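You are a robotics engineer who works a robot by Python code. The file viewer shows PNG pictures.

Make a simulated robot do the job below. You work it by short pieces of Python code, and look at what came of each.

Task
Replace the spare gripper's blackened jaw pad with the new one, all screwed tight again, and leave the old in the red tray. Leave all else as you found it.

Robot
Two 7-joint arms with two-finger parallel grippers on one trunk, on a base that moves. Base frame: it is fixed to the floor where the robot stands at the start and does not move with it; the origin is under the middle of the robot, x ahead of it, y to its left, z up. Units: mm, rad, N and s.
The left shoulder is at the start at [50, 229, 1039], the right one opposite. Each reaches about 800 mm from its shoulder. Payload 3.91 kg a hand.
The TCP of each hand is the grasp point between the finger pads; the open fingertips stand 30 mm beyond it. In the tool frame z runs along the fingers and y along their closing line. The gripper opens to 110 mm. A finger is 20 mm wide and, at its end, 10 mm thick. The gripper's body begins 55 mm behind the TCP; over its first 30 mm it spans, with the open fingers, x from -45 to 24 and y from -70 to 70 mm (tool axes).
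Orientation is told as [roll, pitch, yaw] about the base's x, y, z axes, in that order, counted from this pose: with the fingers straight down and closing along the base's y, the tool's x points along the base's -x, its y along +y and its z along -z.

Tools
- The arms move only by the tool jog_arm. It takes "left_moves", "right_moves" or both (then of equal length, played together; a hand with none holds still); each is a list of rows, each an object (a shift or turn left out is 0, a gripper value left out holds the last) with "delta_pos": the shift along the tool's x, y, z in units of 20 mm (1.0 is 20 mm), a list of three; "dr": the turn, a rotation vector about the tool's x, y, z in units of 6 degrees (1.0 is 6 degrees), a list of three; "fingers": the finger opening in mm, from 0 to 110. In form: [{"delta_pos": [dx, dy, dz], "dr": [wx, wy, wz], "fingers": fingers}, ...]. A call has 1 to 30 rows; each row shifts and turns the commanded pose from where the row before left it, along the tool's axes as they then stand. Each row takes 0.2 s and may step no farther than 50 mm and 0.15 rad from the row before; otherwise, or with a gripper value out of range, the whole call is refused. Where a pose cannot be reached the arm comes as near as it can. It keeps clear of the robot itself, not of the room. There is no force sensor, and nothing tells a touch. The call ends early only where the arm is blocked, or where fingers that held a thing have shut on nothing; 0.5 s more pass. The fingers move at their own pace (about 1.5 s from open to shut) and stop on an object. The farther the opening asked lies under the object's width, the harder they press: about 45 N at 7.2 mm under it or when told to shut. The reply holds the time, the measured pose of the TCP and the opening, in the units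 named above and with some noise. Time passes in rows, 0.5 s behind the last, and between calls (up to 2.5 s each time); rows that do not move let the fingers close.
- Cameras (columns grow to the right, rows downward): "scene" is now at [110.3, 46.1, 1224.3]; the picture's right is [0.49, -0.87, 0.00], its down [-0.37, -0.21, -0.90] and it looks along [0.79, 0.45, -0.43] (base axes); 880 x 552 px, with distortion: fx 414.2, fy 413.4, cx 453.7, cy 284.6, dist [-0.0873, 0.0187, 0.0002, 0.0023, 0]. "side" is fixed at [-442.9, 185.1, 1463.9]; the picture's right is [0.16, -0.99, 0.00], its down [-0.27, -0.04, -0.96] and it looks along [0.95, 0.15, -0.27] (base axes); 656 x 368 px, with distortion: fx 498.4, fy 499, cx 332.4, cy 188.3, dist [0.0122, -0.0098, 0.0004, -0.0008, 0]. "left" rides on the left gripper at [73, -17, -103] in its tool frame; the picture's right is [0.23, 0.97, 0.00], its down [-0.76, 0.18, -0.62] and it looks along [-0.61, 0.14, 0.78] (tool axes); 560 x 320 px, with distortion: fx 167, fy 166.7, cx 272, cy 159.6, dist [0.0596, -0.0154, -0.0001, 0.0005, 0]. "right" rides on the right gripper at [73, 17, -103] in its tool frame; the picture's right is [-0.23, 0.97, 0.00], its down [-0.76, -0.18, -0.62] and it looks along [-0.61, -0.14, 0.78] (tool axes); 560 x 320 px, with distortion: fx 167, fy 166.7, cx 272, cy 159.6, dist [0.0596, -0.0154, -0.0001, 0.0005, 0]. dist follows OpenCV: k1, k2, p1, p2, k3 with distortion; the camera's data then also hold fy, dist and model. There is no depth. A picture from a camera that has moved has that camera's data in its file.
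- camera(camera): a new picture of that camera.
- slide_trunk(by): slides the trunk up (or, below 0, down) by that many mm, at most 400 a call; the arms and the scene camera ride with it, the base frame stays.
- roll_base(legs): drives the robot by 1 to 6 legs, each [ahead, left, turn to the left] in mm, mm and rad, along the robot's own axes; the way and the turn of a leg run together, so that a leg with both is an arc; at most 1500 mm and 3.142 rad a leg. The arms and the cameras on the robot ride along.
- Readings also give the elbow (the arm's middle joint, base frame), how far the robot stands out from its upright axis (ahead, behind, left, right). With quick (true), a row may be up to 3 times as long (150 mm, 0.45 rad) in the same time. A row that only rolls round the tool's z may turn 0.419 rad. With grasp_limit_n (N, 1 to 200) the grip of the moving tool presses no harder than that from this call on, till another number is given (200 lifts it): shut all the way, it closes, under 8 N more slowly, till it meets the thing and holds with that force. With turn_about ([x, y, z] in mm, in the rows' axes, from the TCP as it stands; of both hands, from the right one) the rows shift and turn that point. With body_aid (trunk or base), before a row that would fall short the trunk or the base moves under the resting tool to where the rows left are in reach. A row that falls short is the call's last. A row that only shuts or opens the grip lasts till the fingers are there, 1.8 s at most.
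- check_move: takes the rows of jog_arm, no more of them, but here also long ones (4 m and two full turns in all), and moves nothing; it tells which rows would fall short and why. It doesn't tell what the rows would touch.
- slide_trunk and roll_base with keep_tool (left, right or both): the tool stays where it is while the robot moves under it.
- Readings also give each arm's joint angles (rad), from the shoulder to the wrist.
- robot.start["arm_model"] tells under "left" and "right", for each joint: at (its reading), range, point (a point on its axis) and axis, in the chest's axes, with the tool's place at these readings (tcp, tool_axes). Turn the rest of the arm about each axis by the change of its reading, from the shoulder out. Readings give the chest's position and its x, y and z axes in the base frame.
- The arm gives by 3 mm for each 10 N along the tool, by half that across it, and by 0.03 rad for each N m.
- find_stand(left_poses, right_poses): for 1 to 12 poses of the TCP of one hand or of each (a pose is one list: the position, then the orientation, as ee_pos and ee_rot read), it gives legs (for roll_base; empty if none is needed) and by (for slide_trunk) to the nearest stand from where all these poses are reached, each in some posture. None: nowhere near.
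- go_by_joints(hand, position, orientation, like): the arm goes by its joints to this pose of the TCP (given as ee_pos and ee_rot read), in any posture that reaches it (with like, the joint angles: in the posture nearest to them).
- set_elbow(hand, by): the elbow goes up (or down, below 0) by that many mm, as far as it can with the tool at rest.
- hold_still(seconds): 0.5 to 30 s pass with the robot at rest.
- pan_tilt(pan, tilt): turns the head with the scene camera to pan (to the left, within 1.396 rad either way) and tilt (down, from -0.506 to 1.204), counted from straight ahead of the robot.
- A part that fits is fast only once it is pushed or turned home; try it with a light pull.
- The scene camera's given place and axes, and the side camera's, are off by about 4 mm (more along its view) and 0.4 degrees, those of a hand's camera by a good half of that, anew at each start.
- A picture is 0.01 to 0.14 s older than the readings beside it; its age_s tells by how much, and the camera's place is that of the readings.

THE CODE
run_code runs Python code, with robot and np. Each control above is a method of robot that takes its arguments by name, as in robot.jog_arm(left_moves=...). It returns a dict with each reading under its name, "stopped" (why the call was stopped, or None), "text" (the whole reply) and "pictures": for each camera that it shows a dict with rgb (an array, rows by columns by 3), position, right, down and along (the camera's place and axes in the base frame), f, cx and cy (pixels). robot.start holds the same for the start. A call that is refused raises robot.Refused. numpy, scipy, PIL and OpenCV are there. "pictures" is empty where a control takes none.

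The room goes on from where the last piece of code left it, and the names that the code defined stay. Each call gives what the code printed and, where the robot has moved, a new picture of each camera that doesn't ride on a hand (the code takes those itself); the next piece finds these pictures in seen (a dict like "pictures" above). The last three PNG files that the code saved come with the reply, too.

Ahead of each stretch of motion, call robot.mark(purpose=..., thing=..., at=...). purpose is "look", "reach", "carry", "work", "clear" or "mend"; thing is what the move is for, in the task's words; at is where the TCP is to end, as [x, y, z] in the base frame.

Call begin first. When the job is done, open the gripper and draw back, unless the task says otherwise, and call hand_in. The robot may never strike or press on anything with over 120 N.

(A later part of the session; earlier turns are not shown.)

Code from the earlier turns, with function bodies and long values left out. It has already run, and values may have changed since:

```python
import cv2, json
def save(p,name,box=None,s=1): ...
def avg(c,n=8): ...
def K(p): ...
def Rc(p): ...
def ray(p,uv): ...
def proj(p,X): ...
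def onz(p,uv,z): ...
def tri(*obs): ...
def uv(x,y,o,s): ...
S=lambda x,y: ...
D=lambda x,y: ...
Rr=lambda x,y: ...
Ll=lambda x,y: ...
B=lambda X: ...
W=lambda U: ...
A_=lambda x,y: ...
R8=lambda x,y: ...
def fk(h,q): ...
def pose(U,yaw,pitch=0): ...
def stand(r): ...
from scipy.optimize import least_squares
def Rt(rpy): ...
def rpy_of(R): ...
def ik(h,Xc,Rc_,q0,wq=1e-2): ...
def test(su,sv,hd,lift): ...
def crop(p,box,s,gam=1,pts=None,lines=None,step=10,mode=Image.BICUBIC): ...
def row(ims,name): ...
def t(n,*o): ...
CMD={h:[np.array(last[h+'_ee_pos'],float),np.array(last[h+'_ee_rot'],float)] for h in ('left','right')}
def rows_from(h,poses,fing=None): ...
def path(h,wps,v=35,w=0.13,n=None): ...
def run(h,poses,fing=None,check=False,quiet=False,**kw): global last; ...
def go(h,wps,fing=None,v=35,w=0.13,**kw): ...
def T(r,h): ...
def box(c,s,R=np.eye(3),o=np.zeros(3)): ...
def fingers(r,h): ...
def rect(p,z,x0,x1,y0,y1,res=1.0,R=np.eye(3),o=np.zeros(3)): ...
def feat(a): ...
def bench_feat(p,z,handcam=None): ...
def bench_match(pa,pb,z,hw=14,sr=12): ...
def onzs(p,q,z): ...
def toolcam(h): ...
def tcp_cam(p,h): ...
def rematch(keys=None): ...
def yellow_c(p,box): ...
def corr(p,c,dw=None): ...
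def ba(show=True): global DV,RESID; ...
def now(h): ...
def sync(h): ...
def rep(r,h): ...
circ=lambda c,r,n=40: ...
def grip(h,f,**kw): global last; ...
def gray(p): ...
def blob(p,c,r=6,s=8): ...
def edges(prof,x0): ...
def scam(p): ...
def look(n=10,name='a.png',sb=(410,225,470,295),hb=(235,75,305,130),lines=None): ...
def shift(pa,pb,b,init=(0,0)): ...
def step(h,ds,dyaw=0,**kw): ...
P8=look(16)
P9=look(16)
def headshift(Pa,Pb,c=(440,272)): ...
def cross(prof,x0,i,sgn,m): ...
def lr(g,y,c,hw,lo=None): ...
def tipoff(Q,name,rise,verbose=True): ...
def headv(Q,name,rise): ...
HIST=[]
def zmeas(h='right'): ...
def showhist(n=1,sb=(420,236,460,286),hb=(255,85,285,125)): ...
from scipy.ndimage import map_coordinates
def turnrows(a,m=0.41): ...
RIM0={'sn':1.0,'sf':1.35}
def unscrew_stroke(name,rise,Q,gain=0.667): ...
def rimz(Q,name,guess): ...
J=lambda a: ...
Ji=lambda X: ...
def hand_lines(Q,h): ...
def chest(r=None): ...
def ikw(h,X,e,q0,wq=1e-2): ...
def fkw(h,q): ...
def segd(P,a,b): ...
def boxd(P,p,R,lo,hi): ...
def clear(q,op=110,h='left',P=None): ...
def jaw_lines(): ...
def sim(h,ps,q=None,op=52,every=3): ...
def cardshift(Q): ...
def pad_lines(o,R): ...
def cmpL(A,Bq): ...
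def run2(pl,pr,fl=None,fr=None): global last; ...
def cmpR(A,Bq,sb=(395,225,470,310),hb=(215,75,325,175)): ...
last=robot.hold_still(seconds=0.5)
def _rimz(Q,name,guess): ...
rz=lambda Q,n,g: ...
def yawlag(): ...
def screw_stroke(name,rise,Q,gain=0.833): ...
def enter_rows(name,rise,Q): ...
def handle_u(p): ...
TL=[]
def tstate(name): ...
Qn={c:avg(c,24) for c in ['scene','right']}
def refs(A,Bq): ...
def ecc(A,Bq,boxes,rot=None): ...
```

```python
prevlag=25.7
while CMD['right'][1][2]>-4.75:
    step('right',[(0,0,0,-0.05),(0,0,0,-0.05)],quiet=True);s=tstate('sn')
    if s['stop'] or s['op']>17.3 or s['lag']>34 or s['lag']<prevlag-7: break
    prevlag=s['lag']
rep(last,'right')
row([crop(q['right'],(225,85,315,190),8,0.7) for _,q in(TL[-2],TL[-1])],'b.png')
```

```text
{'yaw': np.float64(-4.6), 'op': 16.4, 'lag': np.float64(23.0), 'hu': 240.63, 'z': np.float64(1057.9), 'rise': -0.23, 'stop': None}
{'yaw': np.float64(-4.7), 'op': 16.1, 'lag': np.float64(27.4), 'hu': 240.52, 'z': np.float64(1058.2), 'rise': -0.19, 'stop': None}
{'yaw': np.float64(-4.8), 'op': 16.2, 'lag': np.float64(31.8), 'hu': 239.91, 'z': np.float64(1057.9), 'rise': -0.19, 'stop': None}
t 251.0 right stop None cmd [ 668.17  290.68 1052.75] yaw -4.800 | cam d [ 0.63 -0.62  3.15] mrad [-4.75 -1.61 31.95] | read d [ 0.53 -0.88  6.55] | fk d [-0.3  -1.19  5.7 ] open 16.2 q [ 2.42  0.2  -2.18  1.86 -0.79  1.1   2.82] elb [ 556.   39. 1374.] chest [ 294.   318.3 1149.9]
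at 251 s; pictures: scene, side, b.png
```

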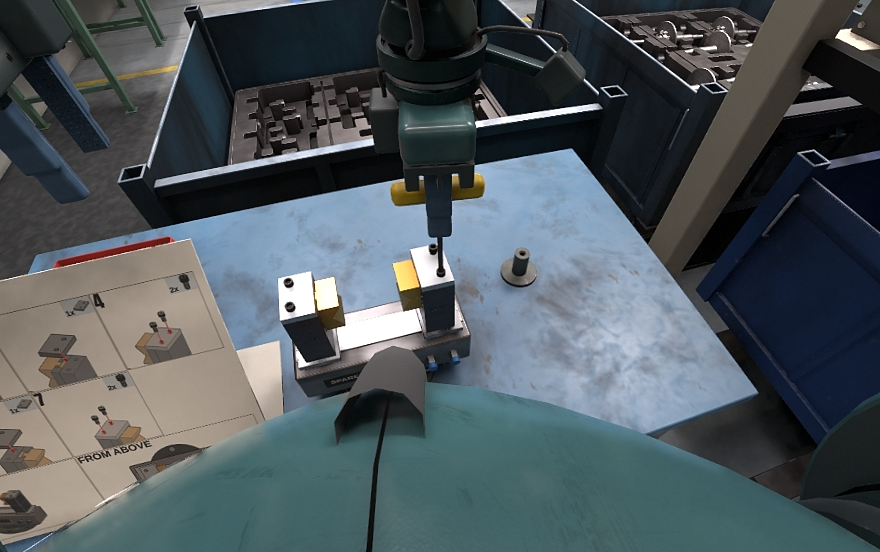

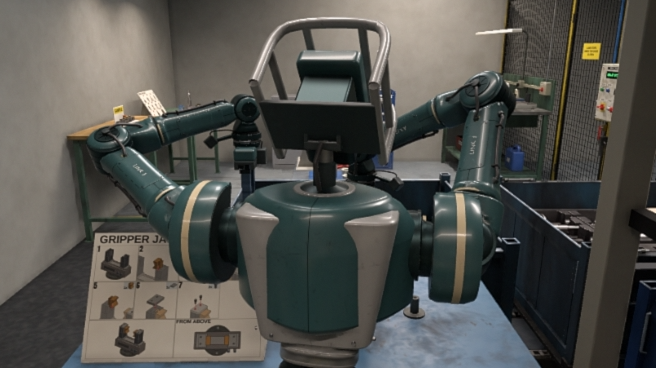

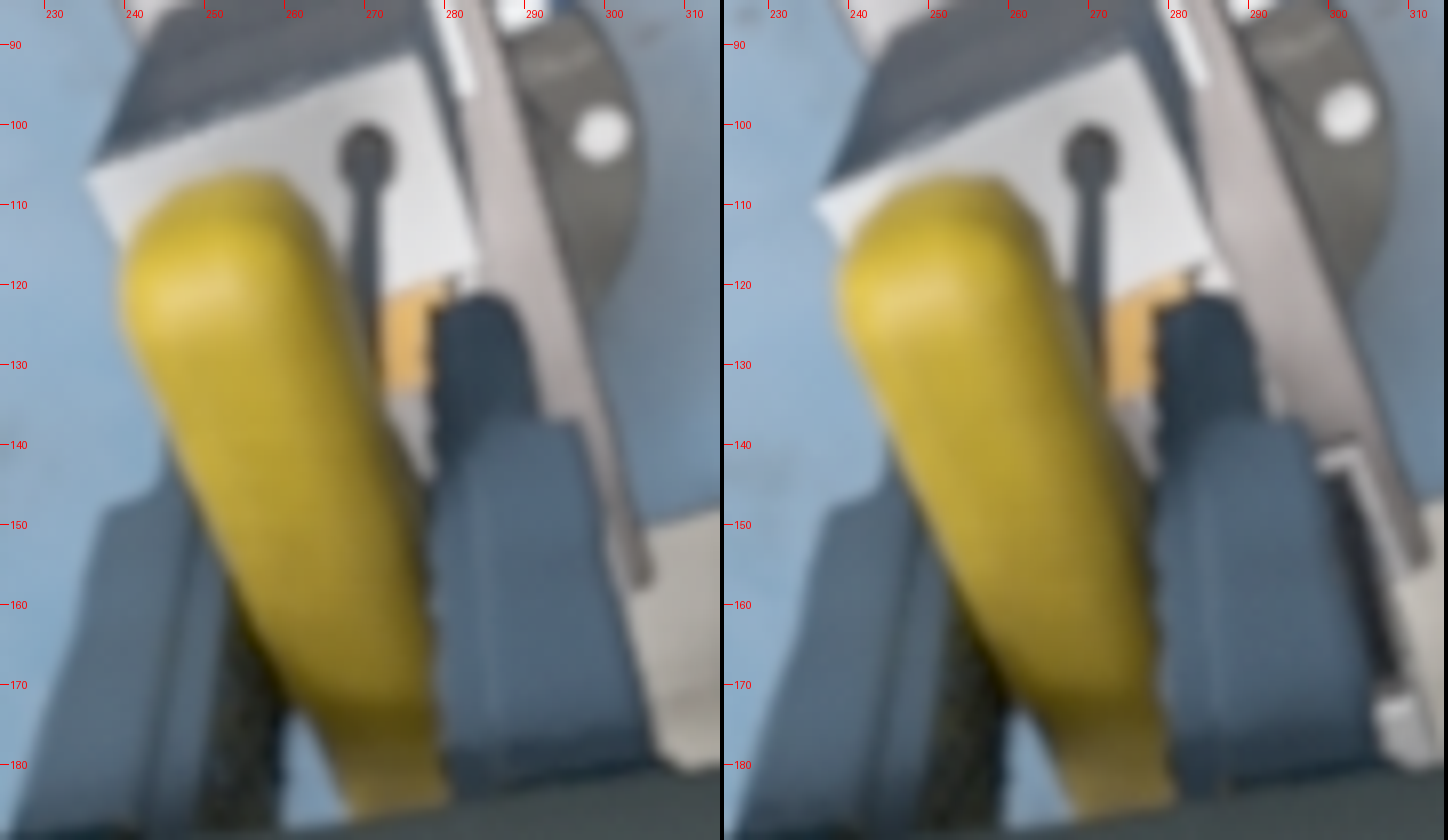

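```python
import inspect
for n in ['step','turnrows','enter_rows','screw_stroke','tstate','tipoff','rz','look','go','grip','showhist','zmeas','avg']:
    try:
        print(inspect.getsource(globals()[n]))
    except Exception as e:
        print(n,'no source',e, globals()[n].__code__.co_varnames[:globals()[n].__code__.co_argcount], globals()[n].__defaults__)
print(CMD)
print(TL[-12:])
Q=look(8,'a.png')
```

```text
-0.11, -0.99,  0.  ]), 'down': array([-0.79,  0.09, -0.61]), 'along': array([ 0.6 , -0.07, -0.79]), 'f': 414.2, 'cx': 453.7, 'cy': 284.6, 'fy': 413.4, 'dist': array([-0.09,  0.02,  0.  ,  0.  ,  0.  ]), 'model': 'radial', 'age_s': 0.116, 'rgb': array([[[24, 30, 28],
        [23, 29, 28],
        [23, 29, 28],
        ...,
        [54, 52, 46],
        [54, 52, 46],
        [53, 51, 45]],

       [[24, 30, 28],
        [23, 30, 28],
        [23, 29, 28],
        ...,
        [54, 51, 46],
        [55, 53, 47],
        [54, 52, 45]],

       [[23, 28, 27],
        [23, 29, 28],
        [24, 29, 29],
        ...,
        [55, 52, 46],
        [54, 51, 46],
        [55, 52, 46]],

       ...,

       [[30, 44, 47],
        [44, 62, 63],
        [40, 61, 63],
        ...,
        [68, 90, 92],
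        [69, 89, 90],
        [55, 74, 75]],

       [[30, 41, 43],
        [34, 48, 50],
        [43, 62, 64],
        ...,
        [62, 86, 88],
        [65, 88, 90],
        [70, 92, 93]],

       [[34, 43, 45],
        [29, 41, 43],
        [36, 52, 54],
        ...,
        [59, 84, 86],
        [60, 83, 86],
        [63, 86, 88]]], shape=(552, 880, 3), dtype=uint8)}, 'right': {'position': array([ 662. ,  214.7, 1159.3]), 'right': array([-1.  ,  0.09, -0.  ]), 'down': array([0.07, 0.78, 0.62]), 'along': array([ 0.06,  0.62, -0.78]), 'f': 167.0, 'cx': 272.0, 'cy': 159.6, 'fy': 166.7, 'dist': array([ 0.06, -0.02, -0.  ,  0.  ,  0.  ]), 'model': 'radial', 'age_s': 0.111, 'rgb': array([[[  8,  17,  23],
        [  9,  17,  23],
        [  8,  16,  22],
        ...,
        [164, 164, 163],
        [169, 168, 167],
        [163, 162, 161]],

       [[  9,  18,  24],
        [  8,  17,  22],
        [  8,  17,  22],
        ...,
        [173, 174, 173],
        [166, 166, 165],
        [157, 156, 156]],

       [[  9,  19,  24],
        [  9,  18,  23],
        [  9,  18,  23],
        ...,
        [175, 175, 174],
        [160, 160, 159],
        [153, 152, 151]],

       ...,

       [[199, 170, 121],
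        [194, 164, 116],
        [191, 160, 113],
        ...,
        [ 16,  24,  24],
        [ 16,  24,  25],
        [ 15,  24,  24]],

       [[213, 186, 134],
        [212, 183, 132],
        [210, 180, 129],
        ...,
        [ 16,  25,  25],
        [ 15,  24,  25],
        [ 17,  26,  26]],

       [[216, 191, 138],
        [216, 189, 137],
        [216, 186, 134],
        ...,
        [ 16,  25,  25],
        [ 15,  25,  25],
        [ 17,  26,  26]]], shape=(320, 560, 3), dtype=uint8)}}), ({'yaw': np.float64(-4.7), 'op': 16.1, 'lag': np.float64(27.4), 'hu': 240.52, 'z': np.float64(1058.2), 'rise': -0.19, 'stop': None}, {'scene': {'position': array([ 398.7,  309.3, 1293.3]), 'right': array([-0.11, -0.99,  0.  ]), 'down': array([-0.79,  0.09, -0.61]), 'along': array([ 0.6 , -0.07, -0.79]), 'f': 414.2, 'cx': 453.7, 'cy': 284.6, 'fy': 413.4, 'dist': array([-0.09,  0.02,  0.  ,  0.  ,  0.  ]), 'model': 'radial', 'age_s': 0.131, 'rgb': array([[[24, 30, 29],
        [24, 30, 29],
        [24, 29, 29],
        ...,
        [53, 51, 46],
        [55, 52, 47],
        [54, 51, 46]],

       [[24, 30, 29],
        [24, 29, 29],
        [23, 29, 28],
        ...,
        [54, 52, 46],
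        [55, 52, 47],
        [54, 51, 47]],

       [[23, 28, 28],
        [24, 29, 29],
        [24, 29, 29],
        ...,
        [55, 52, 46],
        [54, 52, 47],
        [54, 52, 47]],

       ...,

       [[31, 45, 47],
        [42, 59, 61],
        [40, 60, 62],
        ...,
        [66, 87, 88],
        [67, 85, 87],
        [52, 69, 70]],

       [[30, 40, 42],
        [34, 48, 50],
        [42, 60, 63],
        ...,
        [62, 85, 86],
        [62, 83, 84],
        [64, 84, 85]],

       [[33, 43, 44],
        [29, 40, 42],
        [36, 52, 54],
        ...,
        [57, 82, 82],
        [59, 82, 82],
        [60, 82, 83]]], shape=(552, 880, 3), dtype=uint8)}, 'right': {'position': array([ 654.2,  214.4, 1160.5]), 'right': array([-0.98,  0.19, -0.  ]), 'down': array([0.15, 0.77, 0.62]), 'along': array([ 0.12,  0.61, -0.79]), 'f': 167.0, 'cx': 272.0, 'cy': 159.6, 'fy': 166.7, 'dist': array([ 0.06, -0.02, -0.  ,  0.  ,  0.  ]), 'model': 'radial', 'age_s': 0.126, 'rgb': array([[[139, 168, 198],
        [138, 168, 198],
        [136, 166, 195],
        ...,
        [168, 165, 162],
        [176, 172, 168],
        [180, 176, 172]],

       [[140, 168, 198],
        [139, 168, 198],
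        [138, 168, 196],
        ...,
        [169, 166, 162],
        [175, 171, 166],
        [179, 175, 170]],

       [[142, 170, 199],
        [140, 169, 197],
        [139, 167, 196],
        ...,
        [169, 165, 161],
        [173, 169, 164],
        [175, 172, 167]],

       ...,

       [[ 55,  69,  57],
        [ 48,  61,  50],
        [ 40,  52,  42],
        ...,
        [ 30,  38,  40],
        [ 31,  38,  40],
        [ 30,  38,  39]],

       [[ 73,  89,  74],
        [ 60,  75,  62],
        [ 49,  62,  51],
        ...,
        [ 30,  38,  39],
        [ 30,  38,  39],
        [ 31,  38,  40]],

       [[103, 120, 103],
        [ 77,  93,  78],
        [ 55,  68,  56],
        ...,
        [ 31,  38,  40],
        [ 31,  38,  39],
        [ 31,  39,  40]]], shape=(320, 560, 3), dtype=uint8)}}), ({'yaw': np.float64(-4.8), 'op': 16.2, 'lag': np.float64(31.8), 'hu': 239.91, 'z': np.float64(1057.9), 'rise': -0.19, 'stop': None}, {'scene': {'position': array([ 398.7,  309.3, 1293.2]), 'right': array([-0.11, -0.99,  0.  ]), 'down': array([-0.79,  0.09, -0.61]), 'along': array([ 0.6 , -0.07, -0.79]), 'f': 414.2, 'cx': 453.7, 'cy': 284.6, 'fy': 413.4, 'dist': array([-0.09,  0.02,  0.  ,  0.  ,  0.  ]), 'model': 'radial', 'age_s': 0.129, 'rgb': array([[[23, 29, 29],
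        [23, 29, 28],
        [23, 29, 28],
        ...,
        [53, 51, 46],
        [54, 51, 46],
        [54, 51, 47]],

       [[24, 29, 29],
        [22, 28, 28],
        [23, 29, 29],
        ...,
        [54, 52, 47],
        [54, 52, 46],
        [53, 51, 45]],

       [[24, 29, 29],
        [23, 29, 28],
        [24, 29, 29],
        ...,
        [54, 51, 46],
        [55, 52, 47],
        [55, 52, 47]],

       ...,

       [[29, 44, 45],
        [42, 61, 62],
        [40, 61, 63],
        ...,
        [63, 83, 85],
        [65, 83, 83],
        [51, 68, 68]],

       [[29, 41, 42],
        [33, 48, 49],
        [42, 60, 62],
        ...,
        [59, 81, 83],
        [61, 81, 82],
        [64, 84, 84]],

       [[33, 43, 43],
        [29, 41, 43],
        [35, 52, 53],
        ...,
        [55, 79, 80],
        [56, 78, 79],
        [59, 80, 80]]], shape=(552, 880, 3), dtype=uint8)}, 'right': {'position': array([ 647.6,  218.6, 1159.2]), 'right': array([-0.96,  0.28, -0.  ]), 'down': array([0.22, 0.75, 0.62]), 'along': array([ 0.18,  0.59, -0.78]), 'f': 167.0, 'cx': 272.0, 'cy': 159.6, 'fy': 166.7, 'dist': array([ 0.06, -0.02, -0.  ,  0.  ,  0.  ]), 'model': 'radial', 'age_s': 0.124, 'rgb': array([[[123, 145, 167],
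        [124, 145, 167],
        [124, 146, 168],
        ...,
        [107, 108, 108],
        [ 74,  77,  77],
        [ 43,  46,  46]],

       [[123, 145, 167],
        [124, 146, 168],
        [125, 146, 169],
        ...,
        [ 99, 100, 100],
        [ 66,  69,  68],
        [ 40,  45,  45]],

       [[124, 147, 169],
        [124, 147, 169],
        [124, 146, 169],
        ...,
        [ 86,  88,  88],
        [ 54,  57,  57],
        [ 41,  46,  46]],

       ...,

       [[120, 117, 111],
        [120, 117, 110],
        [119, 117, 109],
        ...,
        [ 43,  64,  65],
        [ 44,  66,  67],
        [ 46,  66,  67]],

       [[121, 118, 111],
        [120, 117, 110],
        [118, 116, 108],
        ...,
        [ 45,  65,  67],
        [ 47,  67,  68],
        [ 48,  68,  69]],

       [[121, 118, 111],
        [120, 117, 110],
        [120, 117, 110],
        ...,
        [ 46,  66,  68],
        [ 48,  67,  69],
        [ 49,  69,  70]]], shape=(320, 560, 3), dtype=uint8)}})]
at 251 s; pictures: a.png
```

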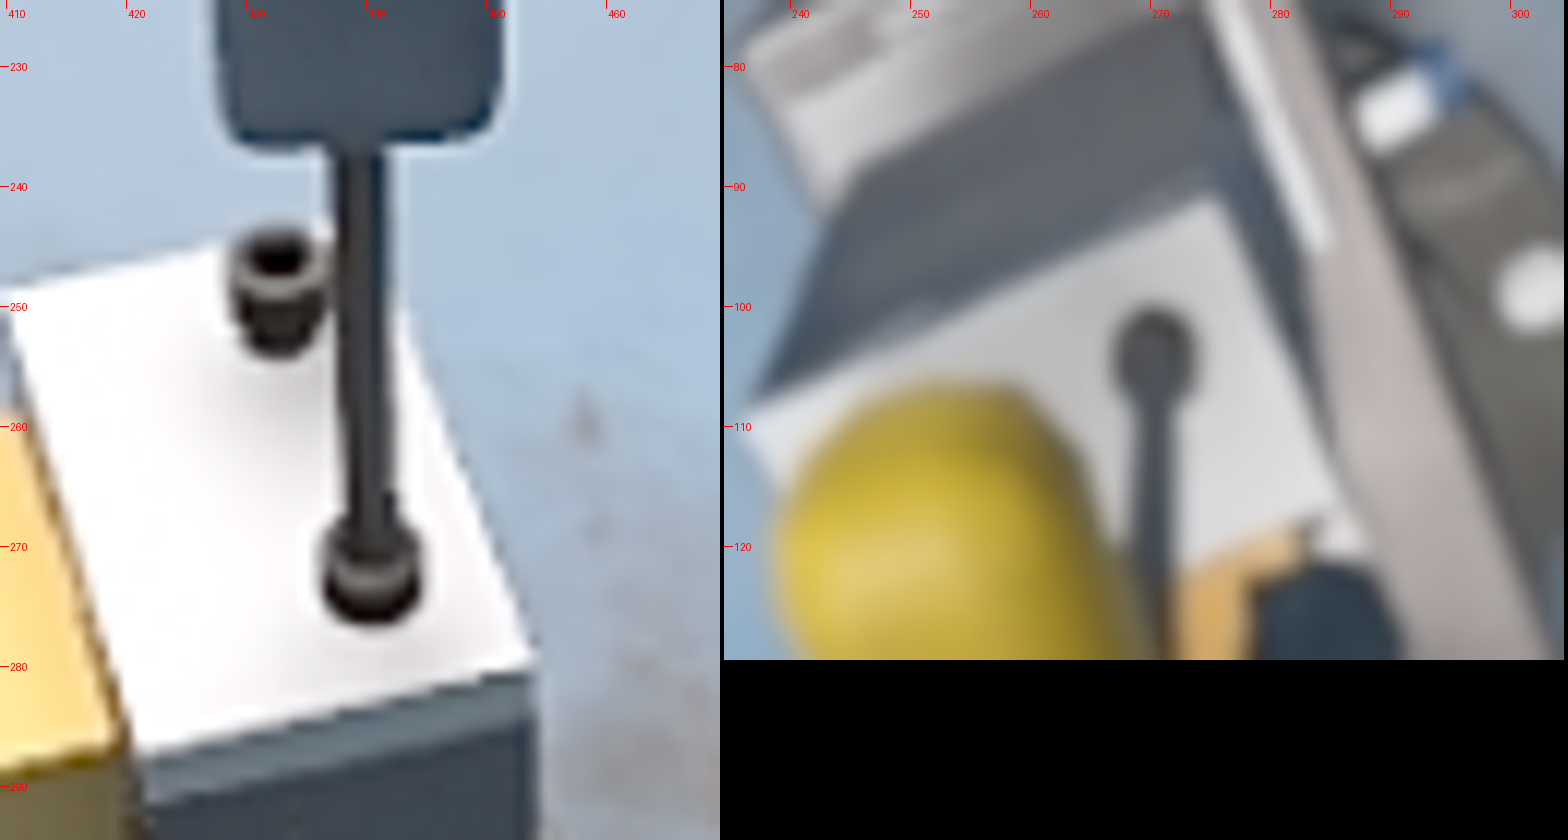

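```python
robot.mark(purpose='carry',thing='hex key to the far screw',at=[700.0,296.3,1066])
step('right',[(0,0,0.3,0.05),(0,0,1.2,0.04),(0,0,3.5,0.01),(0,0,4.5),(0,0,3.75)])
Q=look(8,'a.png',sb=(405,215,465,285))
print(zmeas(),yawlag())
```

```text
t 252.3 right stop None cmd [ 668.17  290.68 1066.  ] yaw -4.700 | cam d [ 0.73 -1.7   2.64] mrad [-4.2   3.42  0.49] | read d [ 1.73 -1.38  3.  ] | fk d [ 0.94 -1.57  4.28] open 16.2 q [ 2.42  0.21 -2.15  1.85 -0.78  1.14  2.75] elb [ 552.   37. 1372.] chest [ 294.4  318.4 1149.9]
1069.306610147759 [0.5  0.81 0.13]
at 252 s; pictures: scene, side, a.png
```

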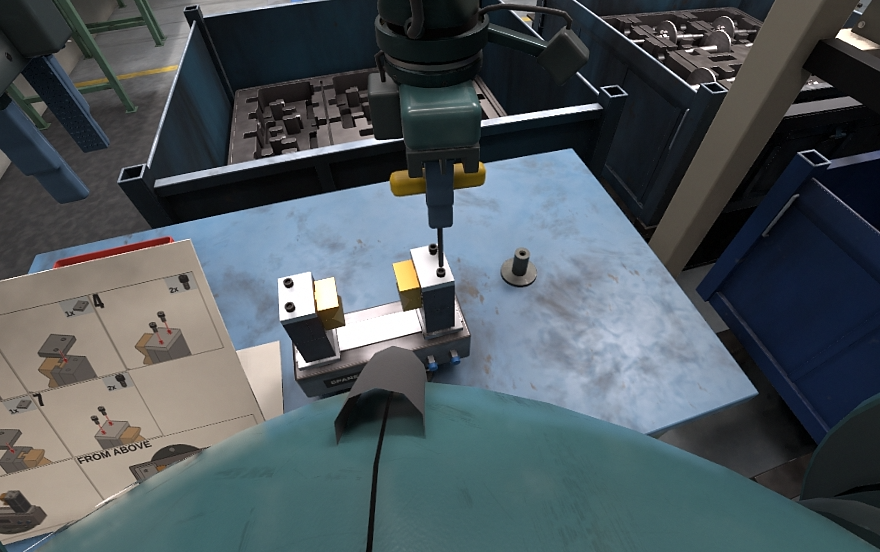

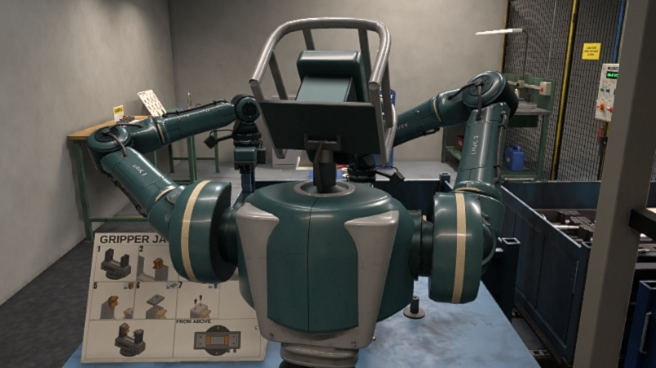

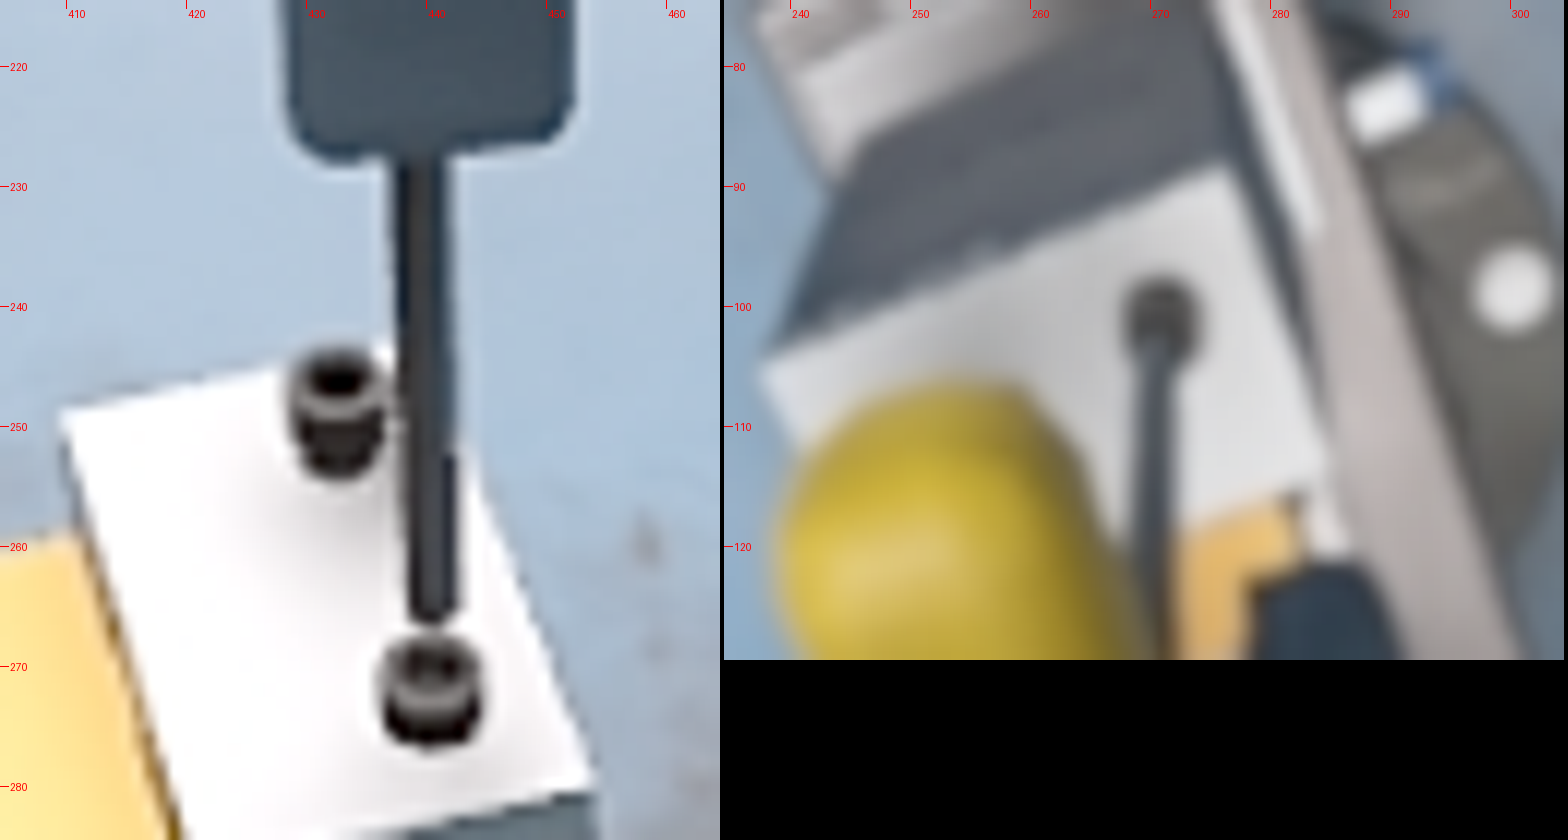

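```python
d=np.array([700.0,296.3,1066])-CMD['right'][0]
ws=[0.15,0.35,0.35,0.15]; dy=[0.07,0.14,0.14,0.14]
rows=[(d[0]*w,d[1]*w,dz,a) for w,a,dz in zip(ws,dy,[1,0.5,-0.5,-1])]
rem=1.1-CMD['right'][1][2]-sum(dy)
tr=turnrows(rem)
step('right',rows+tr)
Q=look(10,'a.png',sb=(405,215,465,285))
print(zmeas(),yawlag(),rz(Q,'sf',3.85))
print(tipoff(Q,'sf',3.85))
```

```text
t 256.7 right stop None cmd [ 700.   296.3 1066. ] yaw 1.100 | cam d [-0.72 -3.06  2.76] mrad [-1.1   1.7   0.16] | read d [ 1.2 -1.6  2.6] | fk d [-0.09 -1.91  3.63] open 16.2 q [ 1.78  0.33 -1.47  1.72 -1.34  1.71 -2.83] elb [ 636.    6. 1212.] chest [ 294.4  318.3 1149.6]
1068.9950096357466 [ 0.16  2.   -0.47] 3.87
scene head [428.4  437.09] shaft [429.28 434.23] | hand head [267.18 274.07] shaft 270.67 | off [0.29 0.42]
[0.29 0.42]
at 257 s; pictures: scene, side, a.png
```

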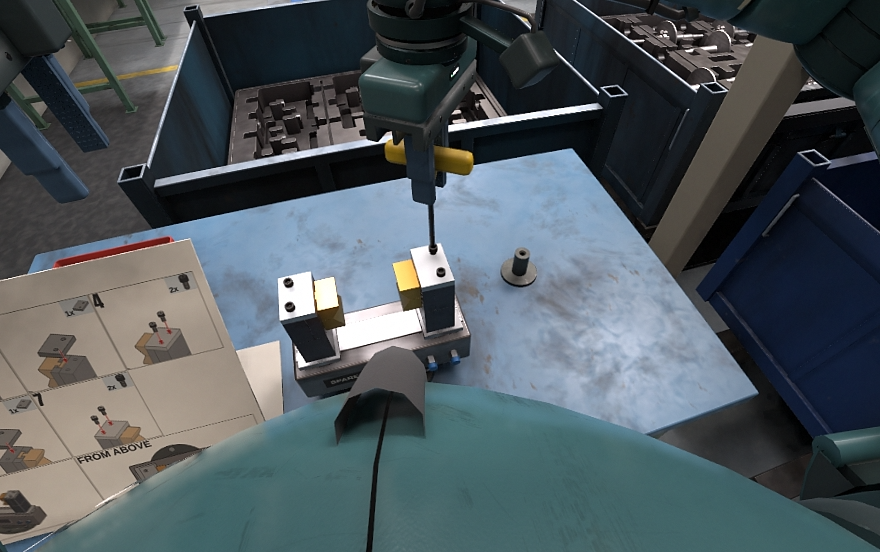

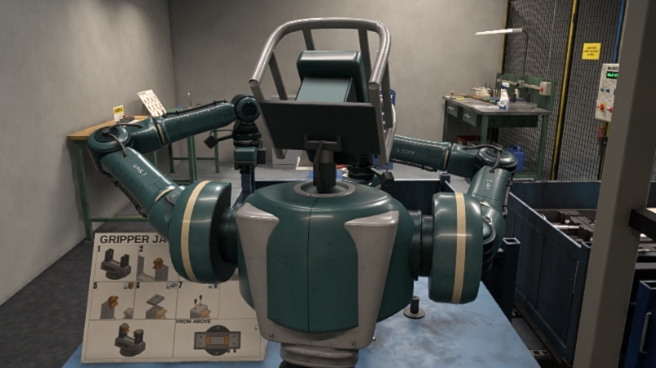

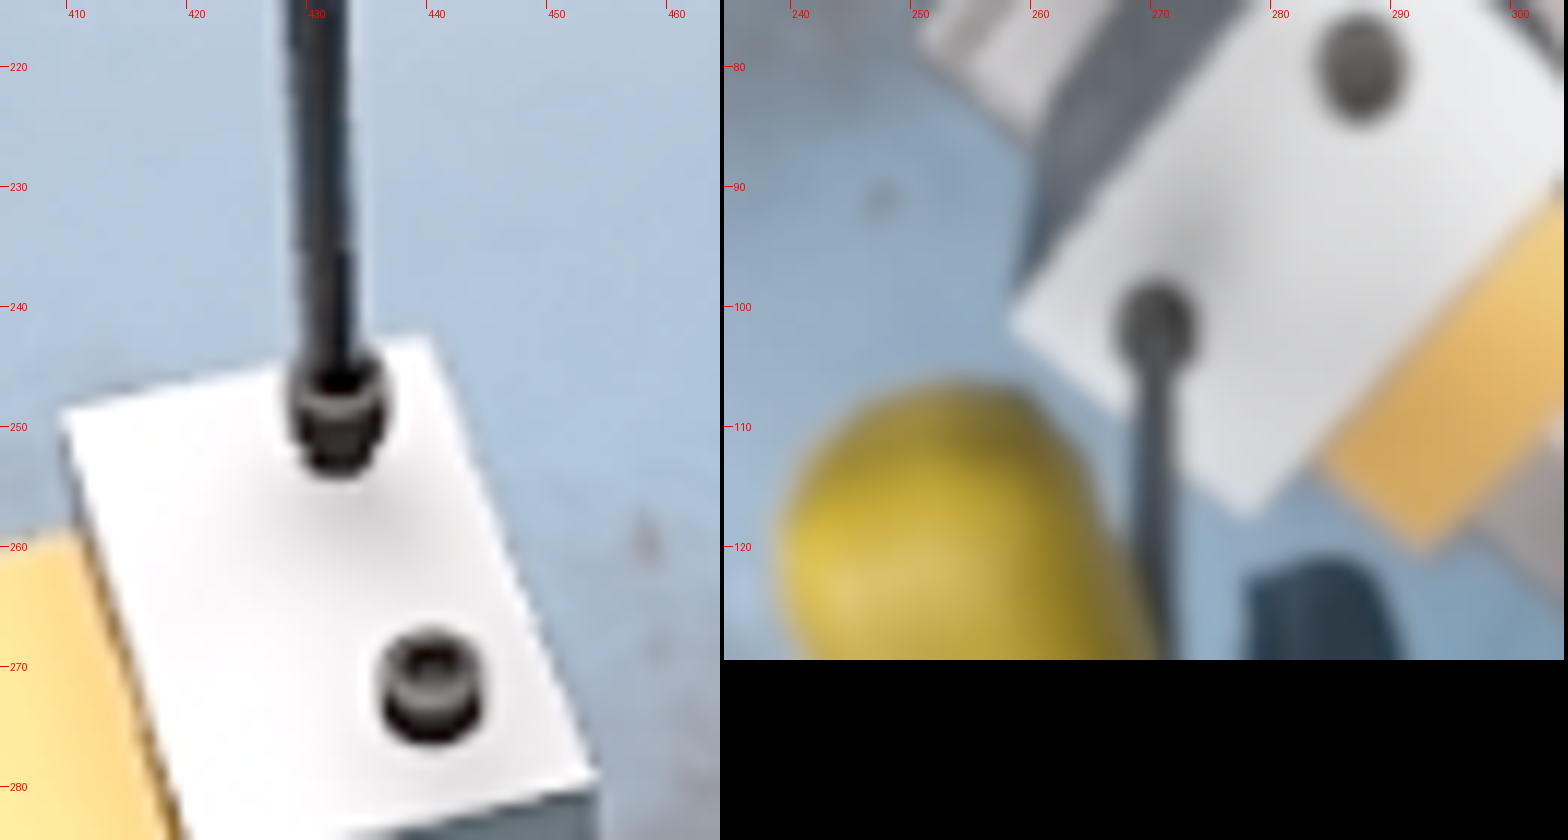

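```python
robot.mark(purpose='work',thing='far screw of the jaw, screwed in with the hex key',at=[700.0,296.0,1053])
rise=3.87
Q,m=screw_stroke('sf',rise,Q)
print(m)
showhist(1,sb=(405,215,465,285))
```

```text
scene head [428.4  437.09] shaft [429.28 434.23] | hand head [267.18 274.07] shaft 270.67 | off [0.29 0.42]
t 265.2 cmd [ 699.81  296.03 1065.54] z in 1064.88 z out-cmd 4.09 open 16.2 yawlag [6.6  4.81 3.8 ] rise [3.36, 3.18] chest [294.6, 318.2, 1149.0]
3.27
at 265 s; pictures: scene, side, a.png, b.png
```

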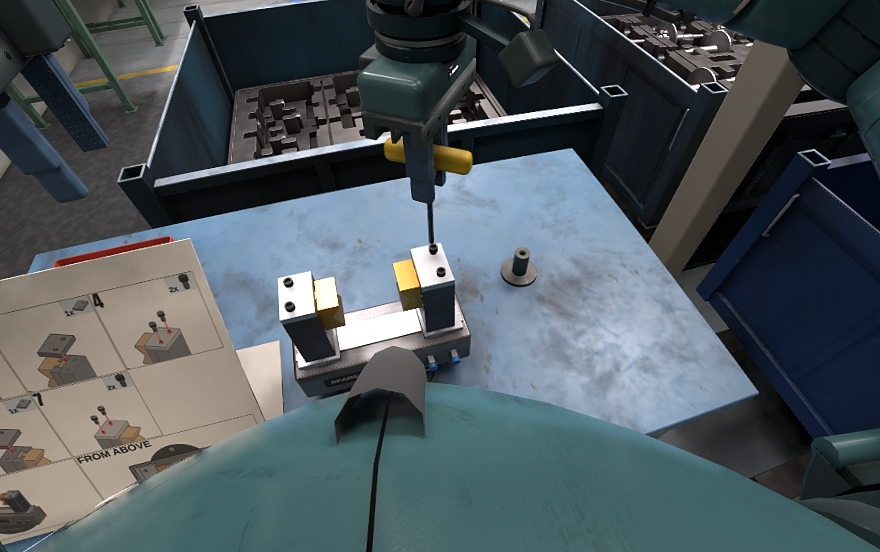

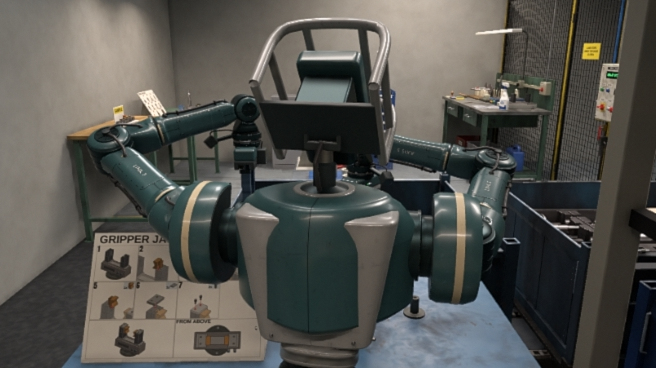

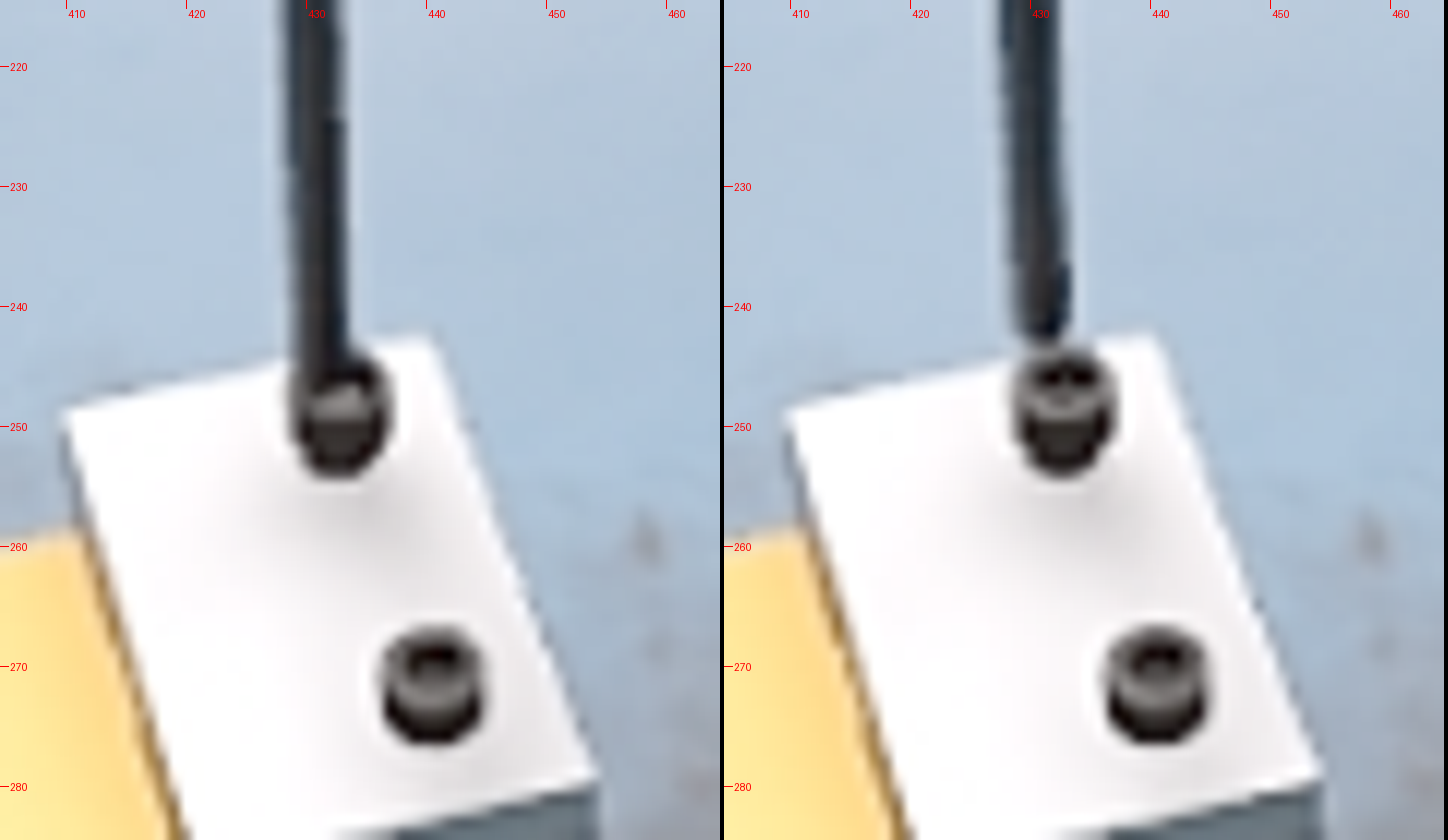

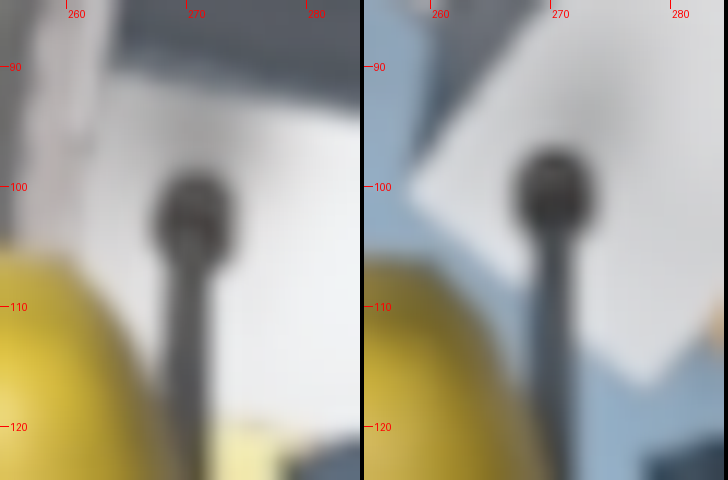

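```python
print(len(HIST),[h[0] for h in HIST])
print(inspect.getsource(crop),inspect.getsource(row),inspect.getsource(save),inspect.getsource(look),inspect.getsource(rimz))
Qn={c:avg(c,16) for c in ['scene','right']}
print(tipoff(Qn,'sf',3.3), rz(Qn,'sf',3.3), rz(Qn,'sf',3.85),RIM0)
```

```text
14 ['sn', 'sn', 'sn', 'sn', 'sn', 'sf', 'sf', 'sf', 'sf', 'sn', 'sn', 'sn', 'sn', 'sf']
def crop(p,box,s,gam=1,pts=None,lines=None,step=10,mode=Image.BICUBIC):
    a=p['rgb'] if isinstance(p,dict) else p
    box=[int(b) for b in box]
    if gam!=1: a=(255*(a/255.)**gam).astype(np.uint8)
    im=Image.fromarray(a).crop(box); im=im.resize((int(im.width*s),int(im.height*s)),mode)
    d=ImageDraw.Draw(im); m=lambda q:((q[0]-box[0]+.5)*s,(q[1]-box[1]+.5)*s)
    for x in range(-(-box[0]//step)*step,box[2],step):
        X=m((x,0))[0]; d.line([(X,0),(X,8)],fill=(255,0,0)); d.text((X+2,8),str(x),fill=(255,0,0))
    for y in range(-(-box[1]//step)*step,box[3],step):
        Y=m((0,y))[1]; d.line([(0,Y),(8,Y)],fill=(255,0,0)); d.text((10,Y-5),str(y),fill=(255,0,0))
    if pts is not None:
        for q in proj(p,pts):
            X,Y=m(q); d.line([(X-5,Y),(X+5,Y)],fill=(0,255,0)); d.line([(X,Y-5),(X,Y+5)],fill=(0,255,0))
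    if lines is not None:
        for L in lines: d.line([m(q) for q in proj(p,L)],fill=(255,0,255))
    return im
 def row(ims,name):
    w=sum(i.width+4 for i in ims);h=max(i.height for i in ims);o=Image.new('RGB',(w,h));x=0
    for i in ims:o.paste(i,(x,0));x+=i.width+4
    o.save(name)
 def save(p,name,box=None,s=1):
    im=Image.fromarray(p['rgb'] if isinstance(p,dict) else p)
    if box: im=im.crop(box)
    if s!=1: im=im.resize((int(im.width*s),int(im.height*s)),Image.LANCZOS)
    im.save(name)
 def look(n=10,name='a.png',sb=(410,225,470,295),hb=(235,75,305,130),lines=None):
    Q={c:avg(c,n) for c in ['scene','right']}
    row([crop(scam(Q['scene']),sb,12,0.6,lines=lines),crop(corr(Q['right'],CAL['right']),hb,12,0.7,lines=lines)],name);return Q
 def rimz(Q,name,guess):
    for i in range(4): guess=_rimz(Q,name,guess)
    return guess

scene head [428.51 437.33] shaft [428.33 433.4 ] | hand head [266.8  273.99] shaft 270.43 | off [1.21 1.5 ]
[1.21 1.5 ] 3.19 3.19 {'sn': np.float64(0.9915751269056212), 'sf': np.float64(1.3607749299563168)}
at 265 s; pictures: none, as the robot has not moved
```

```python
Qp=HIST[-2][2]  # last near hover at yaw 1.1
Qt=TL[-1][1]
row([crop(q['right'],(215,85,335,235),4,0.7) for q in (Qp,Qt,Qn)],'a.png')
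row([crop(q['scene'],(375,115,495,290),4,0.7) for q in (Qp,HIST[-1][1],Qn)],'b.png')
for q in (Qp,Qt,HIST[-1][1],Qn): print(q['right']['position'])
```

```text
[ 622.4  231.4 1167.4]
[ 647.6  218.6 1159.2]
[ 726.3  222.9 1167.5]
[ 652.   236.7 1171.6]
at 265 s; pictures: a.png, b.png
```

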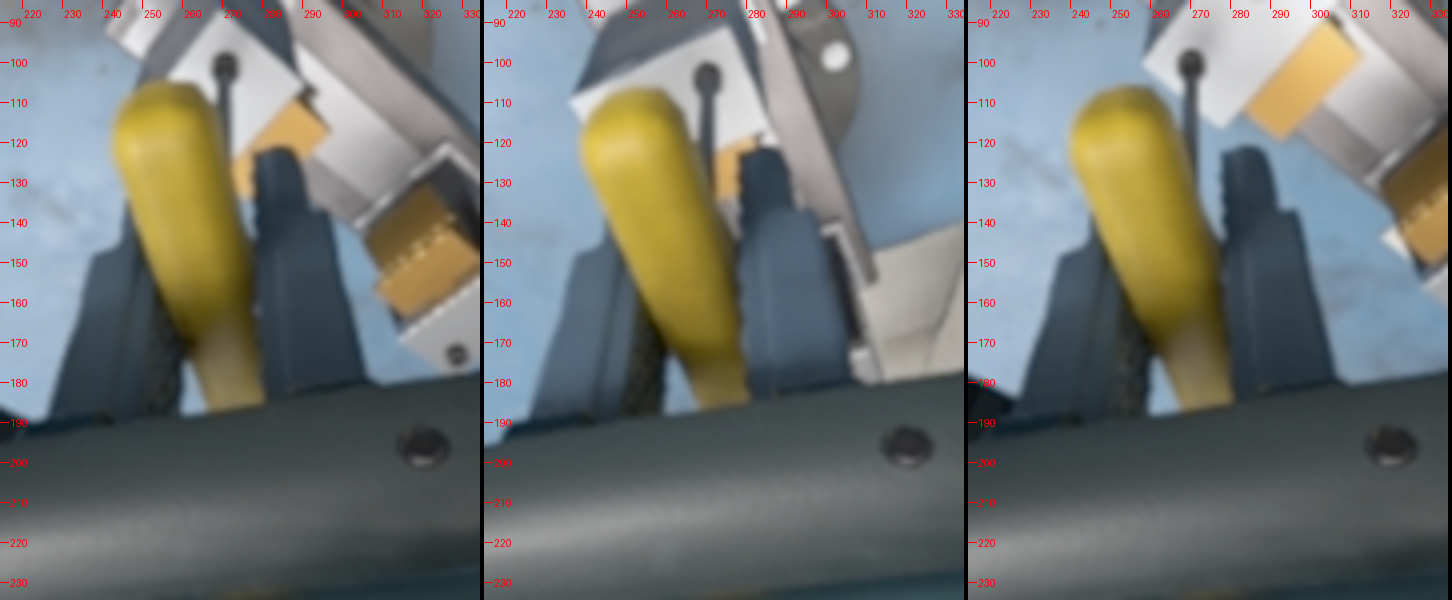

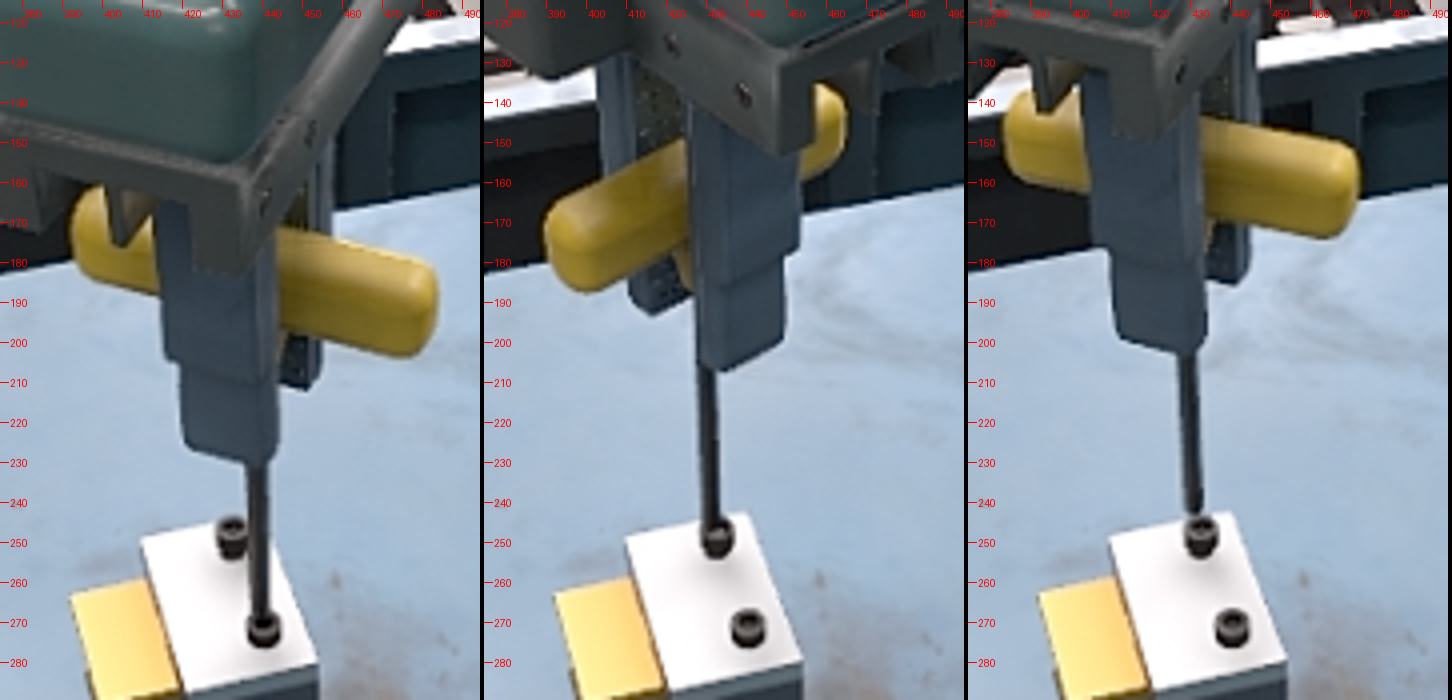

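```python
step('right',[(-0.9,-1.15,-0.6),(0,0,-0.8),(0,0,-0.8),(0,0,-0.6)])
Q=look(12,'a.png',sb=(405,215,465,285))
print(zmeas(),yawlag(),rz(Q,'sf',3.2))
off=tipoff(Q,'sf',3.2)
```

```text
t 266.2 right stop None cmd [ 698.91  294.88 1062.74] yaw 1.100 | cam d [-0.88 -2.58  1.79] mrad [-0.43  1.01  3.97] | read d [ 0.09 -2.18  2.46] | fk d [-0.67 -1.92  3.25] open 16.2 q [ 1.76  0.33 -1.45  1.74 -1.36  1.72 -2.82] elb [ 638.    4. 1208.] chest [ 294.6  318.3 1149. ]
1065.2367217711887 [3.97 1.   0.48] 3.27
scene head [428.44 437.28] shaft [430.63 435.44] | hand head [266.84 273.85] shaft 270.40 | off [-0.74 -0.77]
at 266 s; pictures: scene, side, a.png
```

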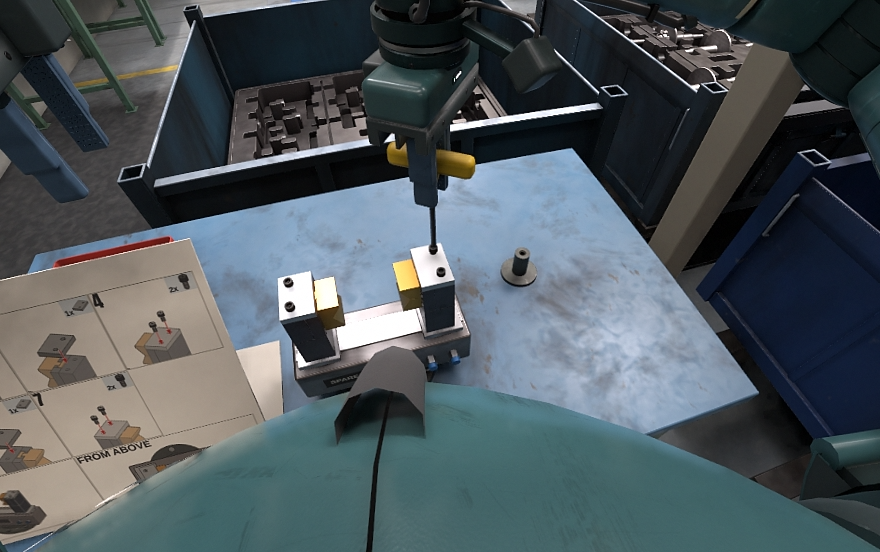

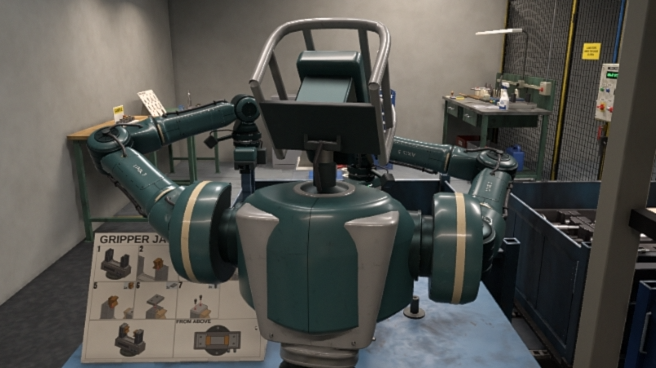

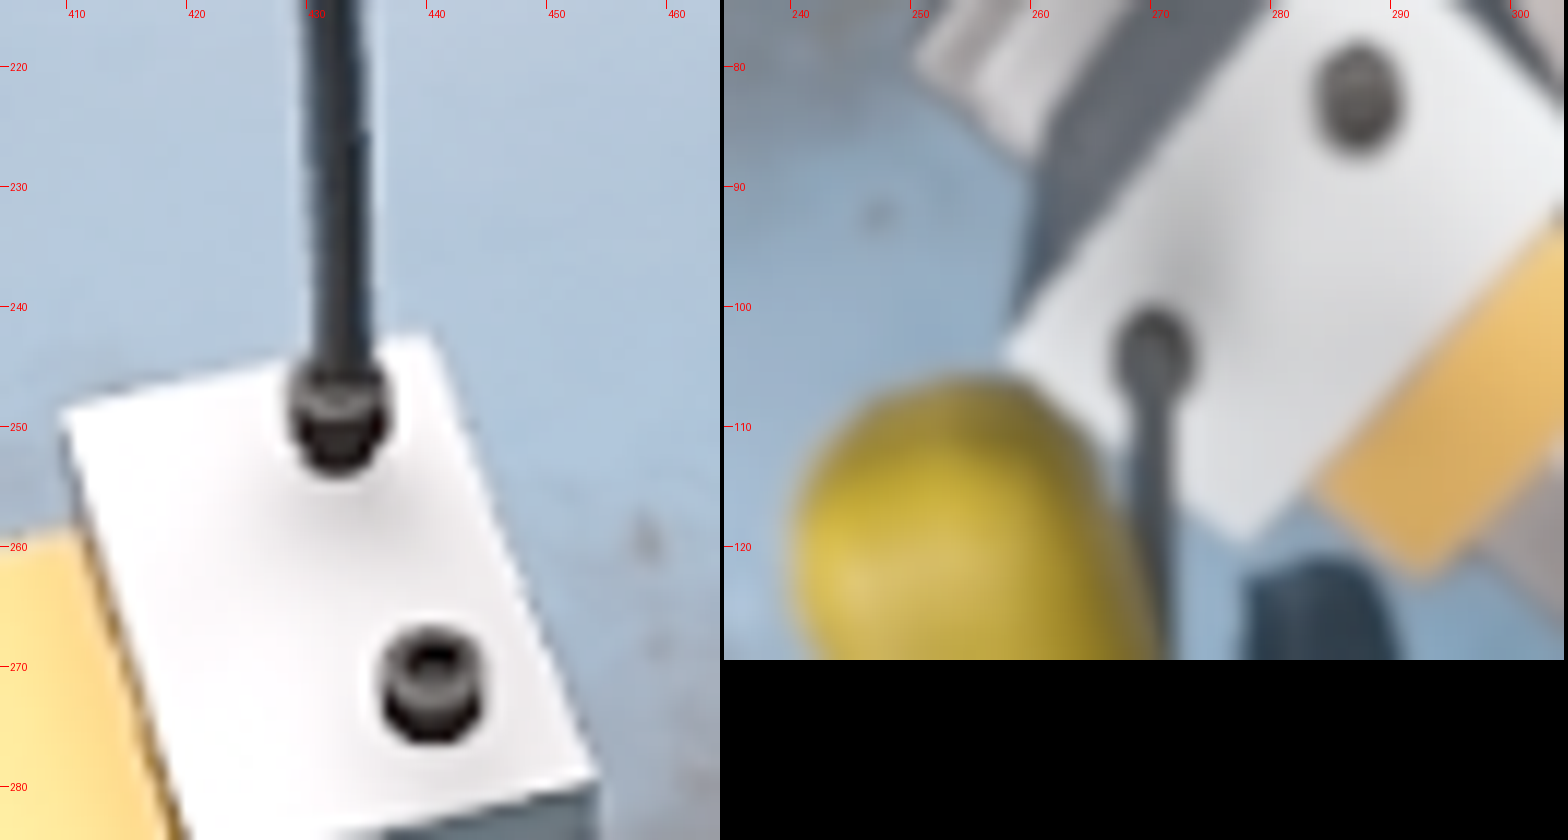

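```python
step('right',[(0.35,0.35,-0.4),(0,0,-1.0),(0,0,-1.3),(0,0,-1.1)])
Q=look(12,'a.png',sb=(405,215,465,285))
print(zmeas(),yawlag(),rz(Q,'sf',3.2))
off=tipoff(Q,'sf',3.2)
```

```text
t 267.4 right stop None cmd [ 699.26  295.23 1058.94] yaw 1.100 | cam d [ 0.91 -2.01  1.42] mrad [4.29 1.98 4.86] | read d [ 0.14 -1.93  3.06] | fk d [ 0.19 -1.78  3.4 ] open 16.2 q [ 1.75  0.34 -1.45  1.74 -1.37  1.71 -2.82] elb [ 634.    1. 1205.] chest [ 294.5  318.4 1149. ]
1061.5637807389678 [4.85 4.   0.94] 3.08
scene head [428.58 437.46] shaft [429.85 434.85] | hand head [266.72 274.07] shaft 270.44 | off [0.02 0.1 ]
at 267 s; pictures: scene, side, a.png
```

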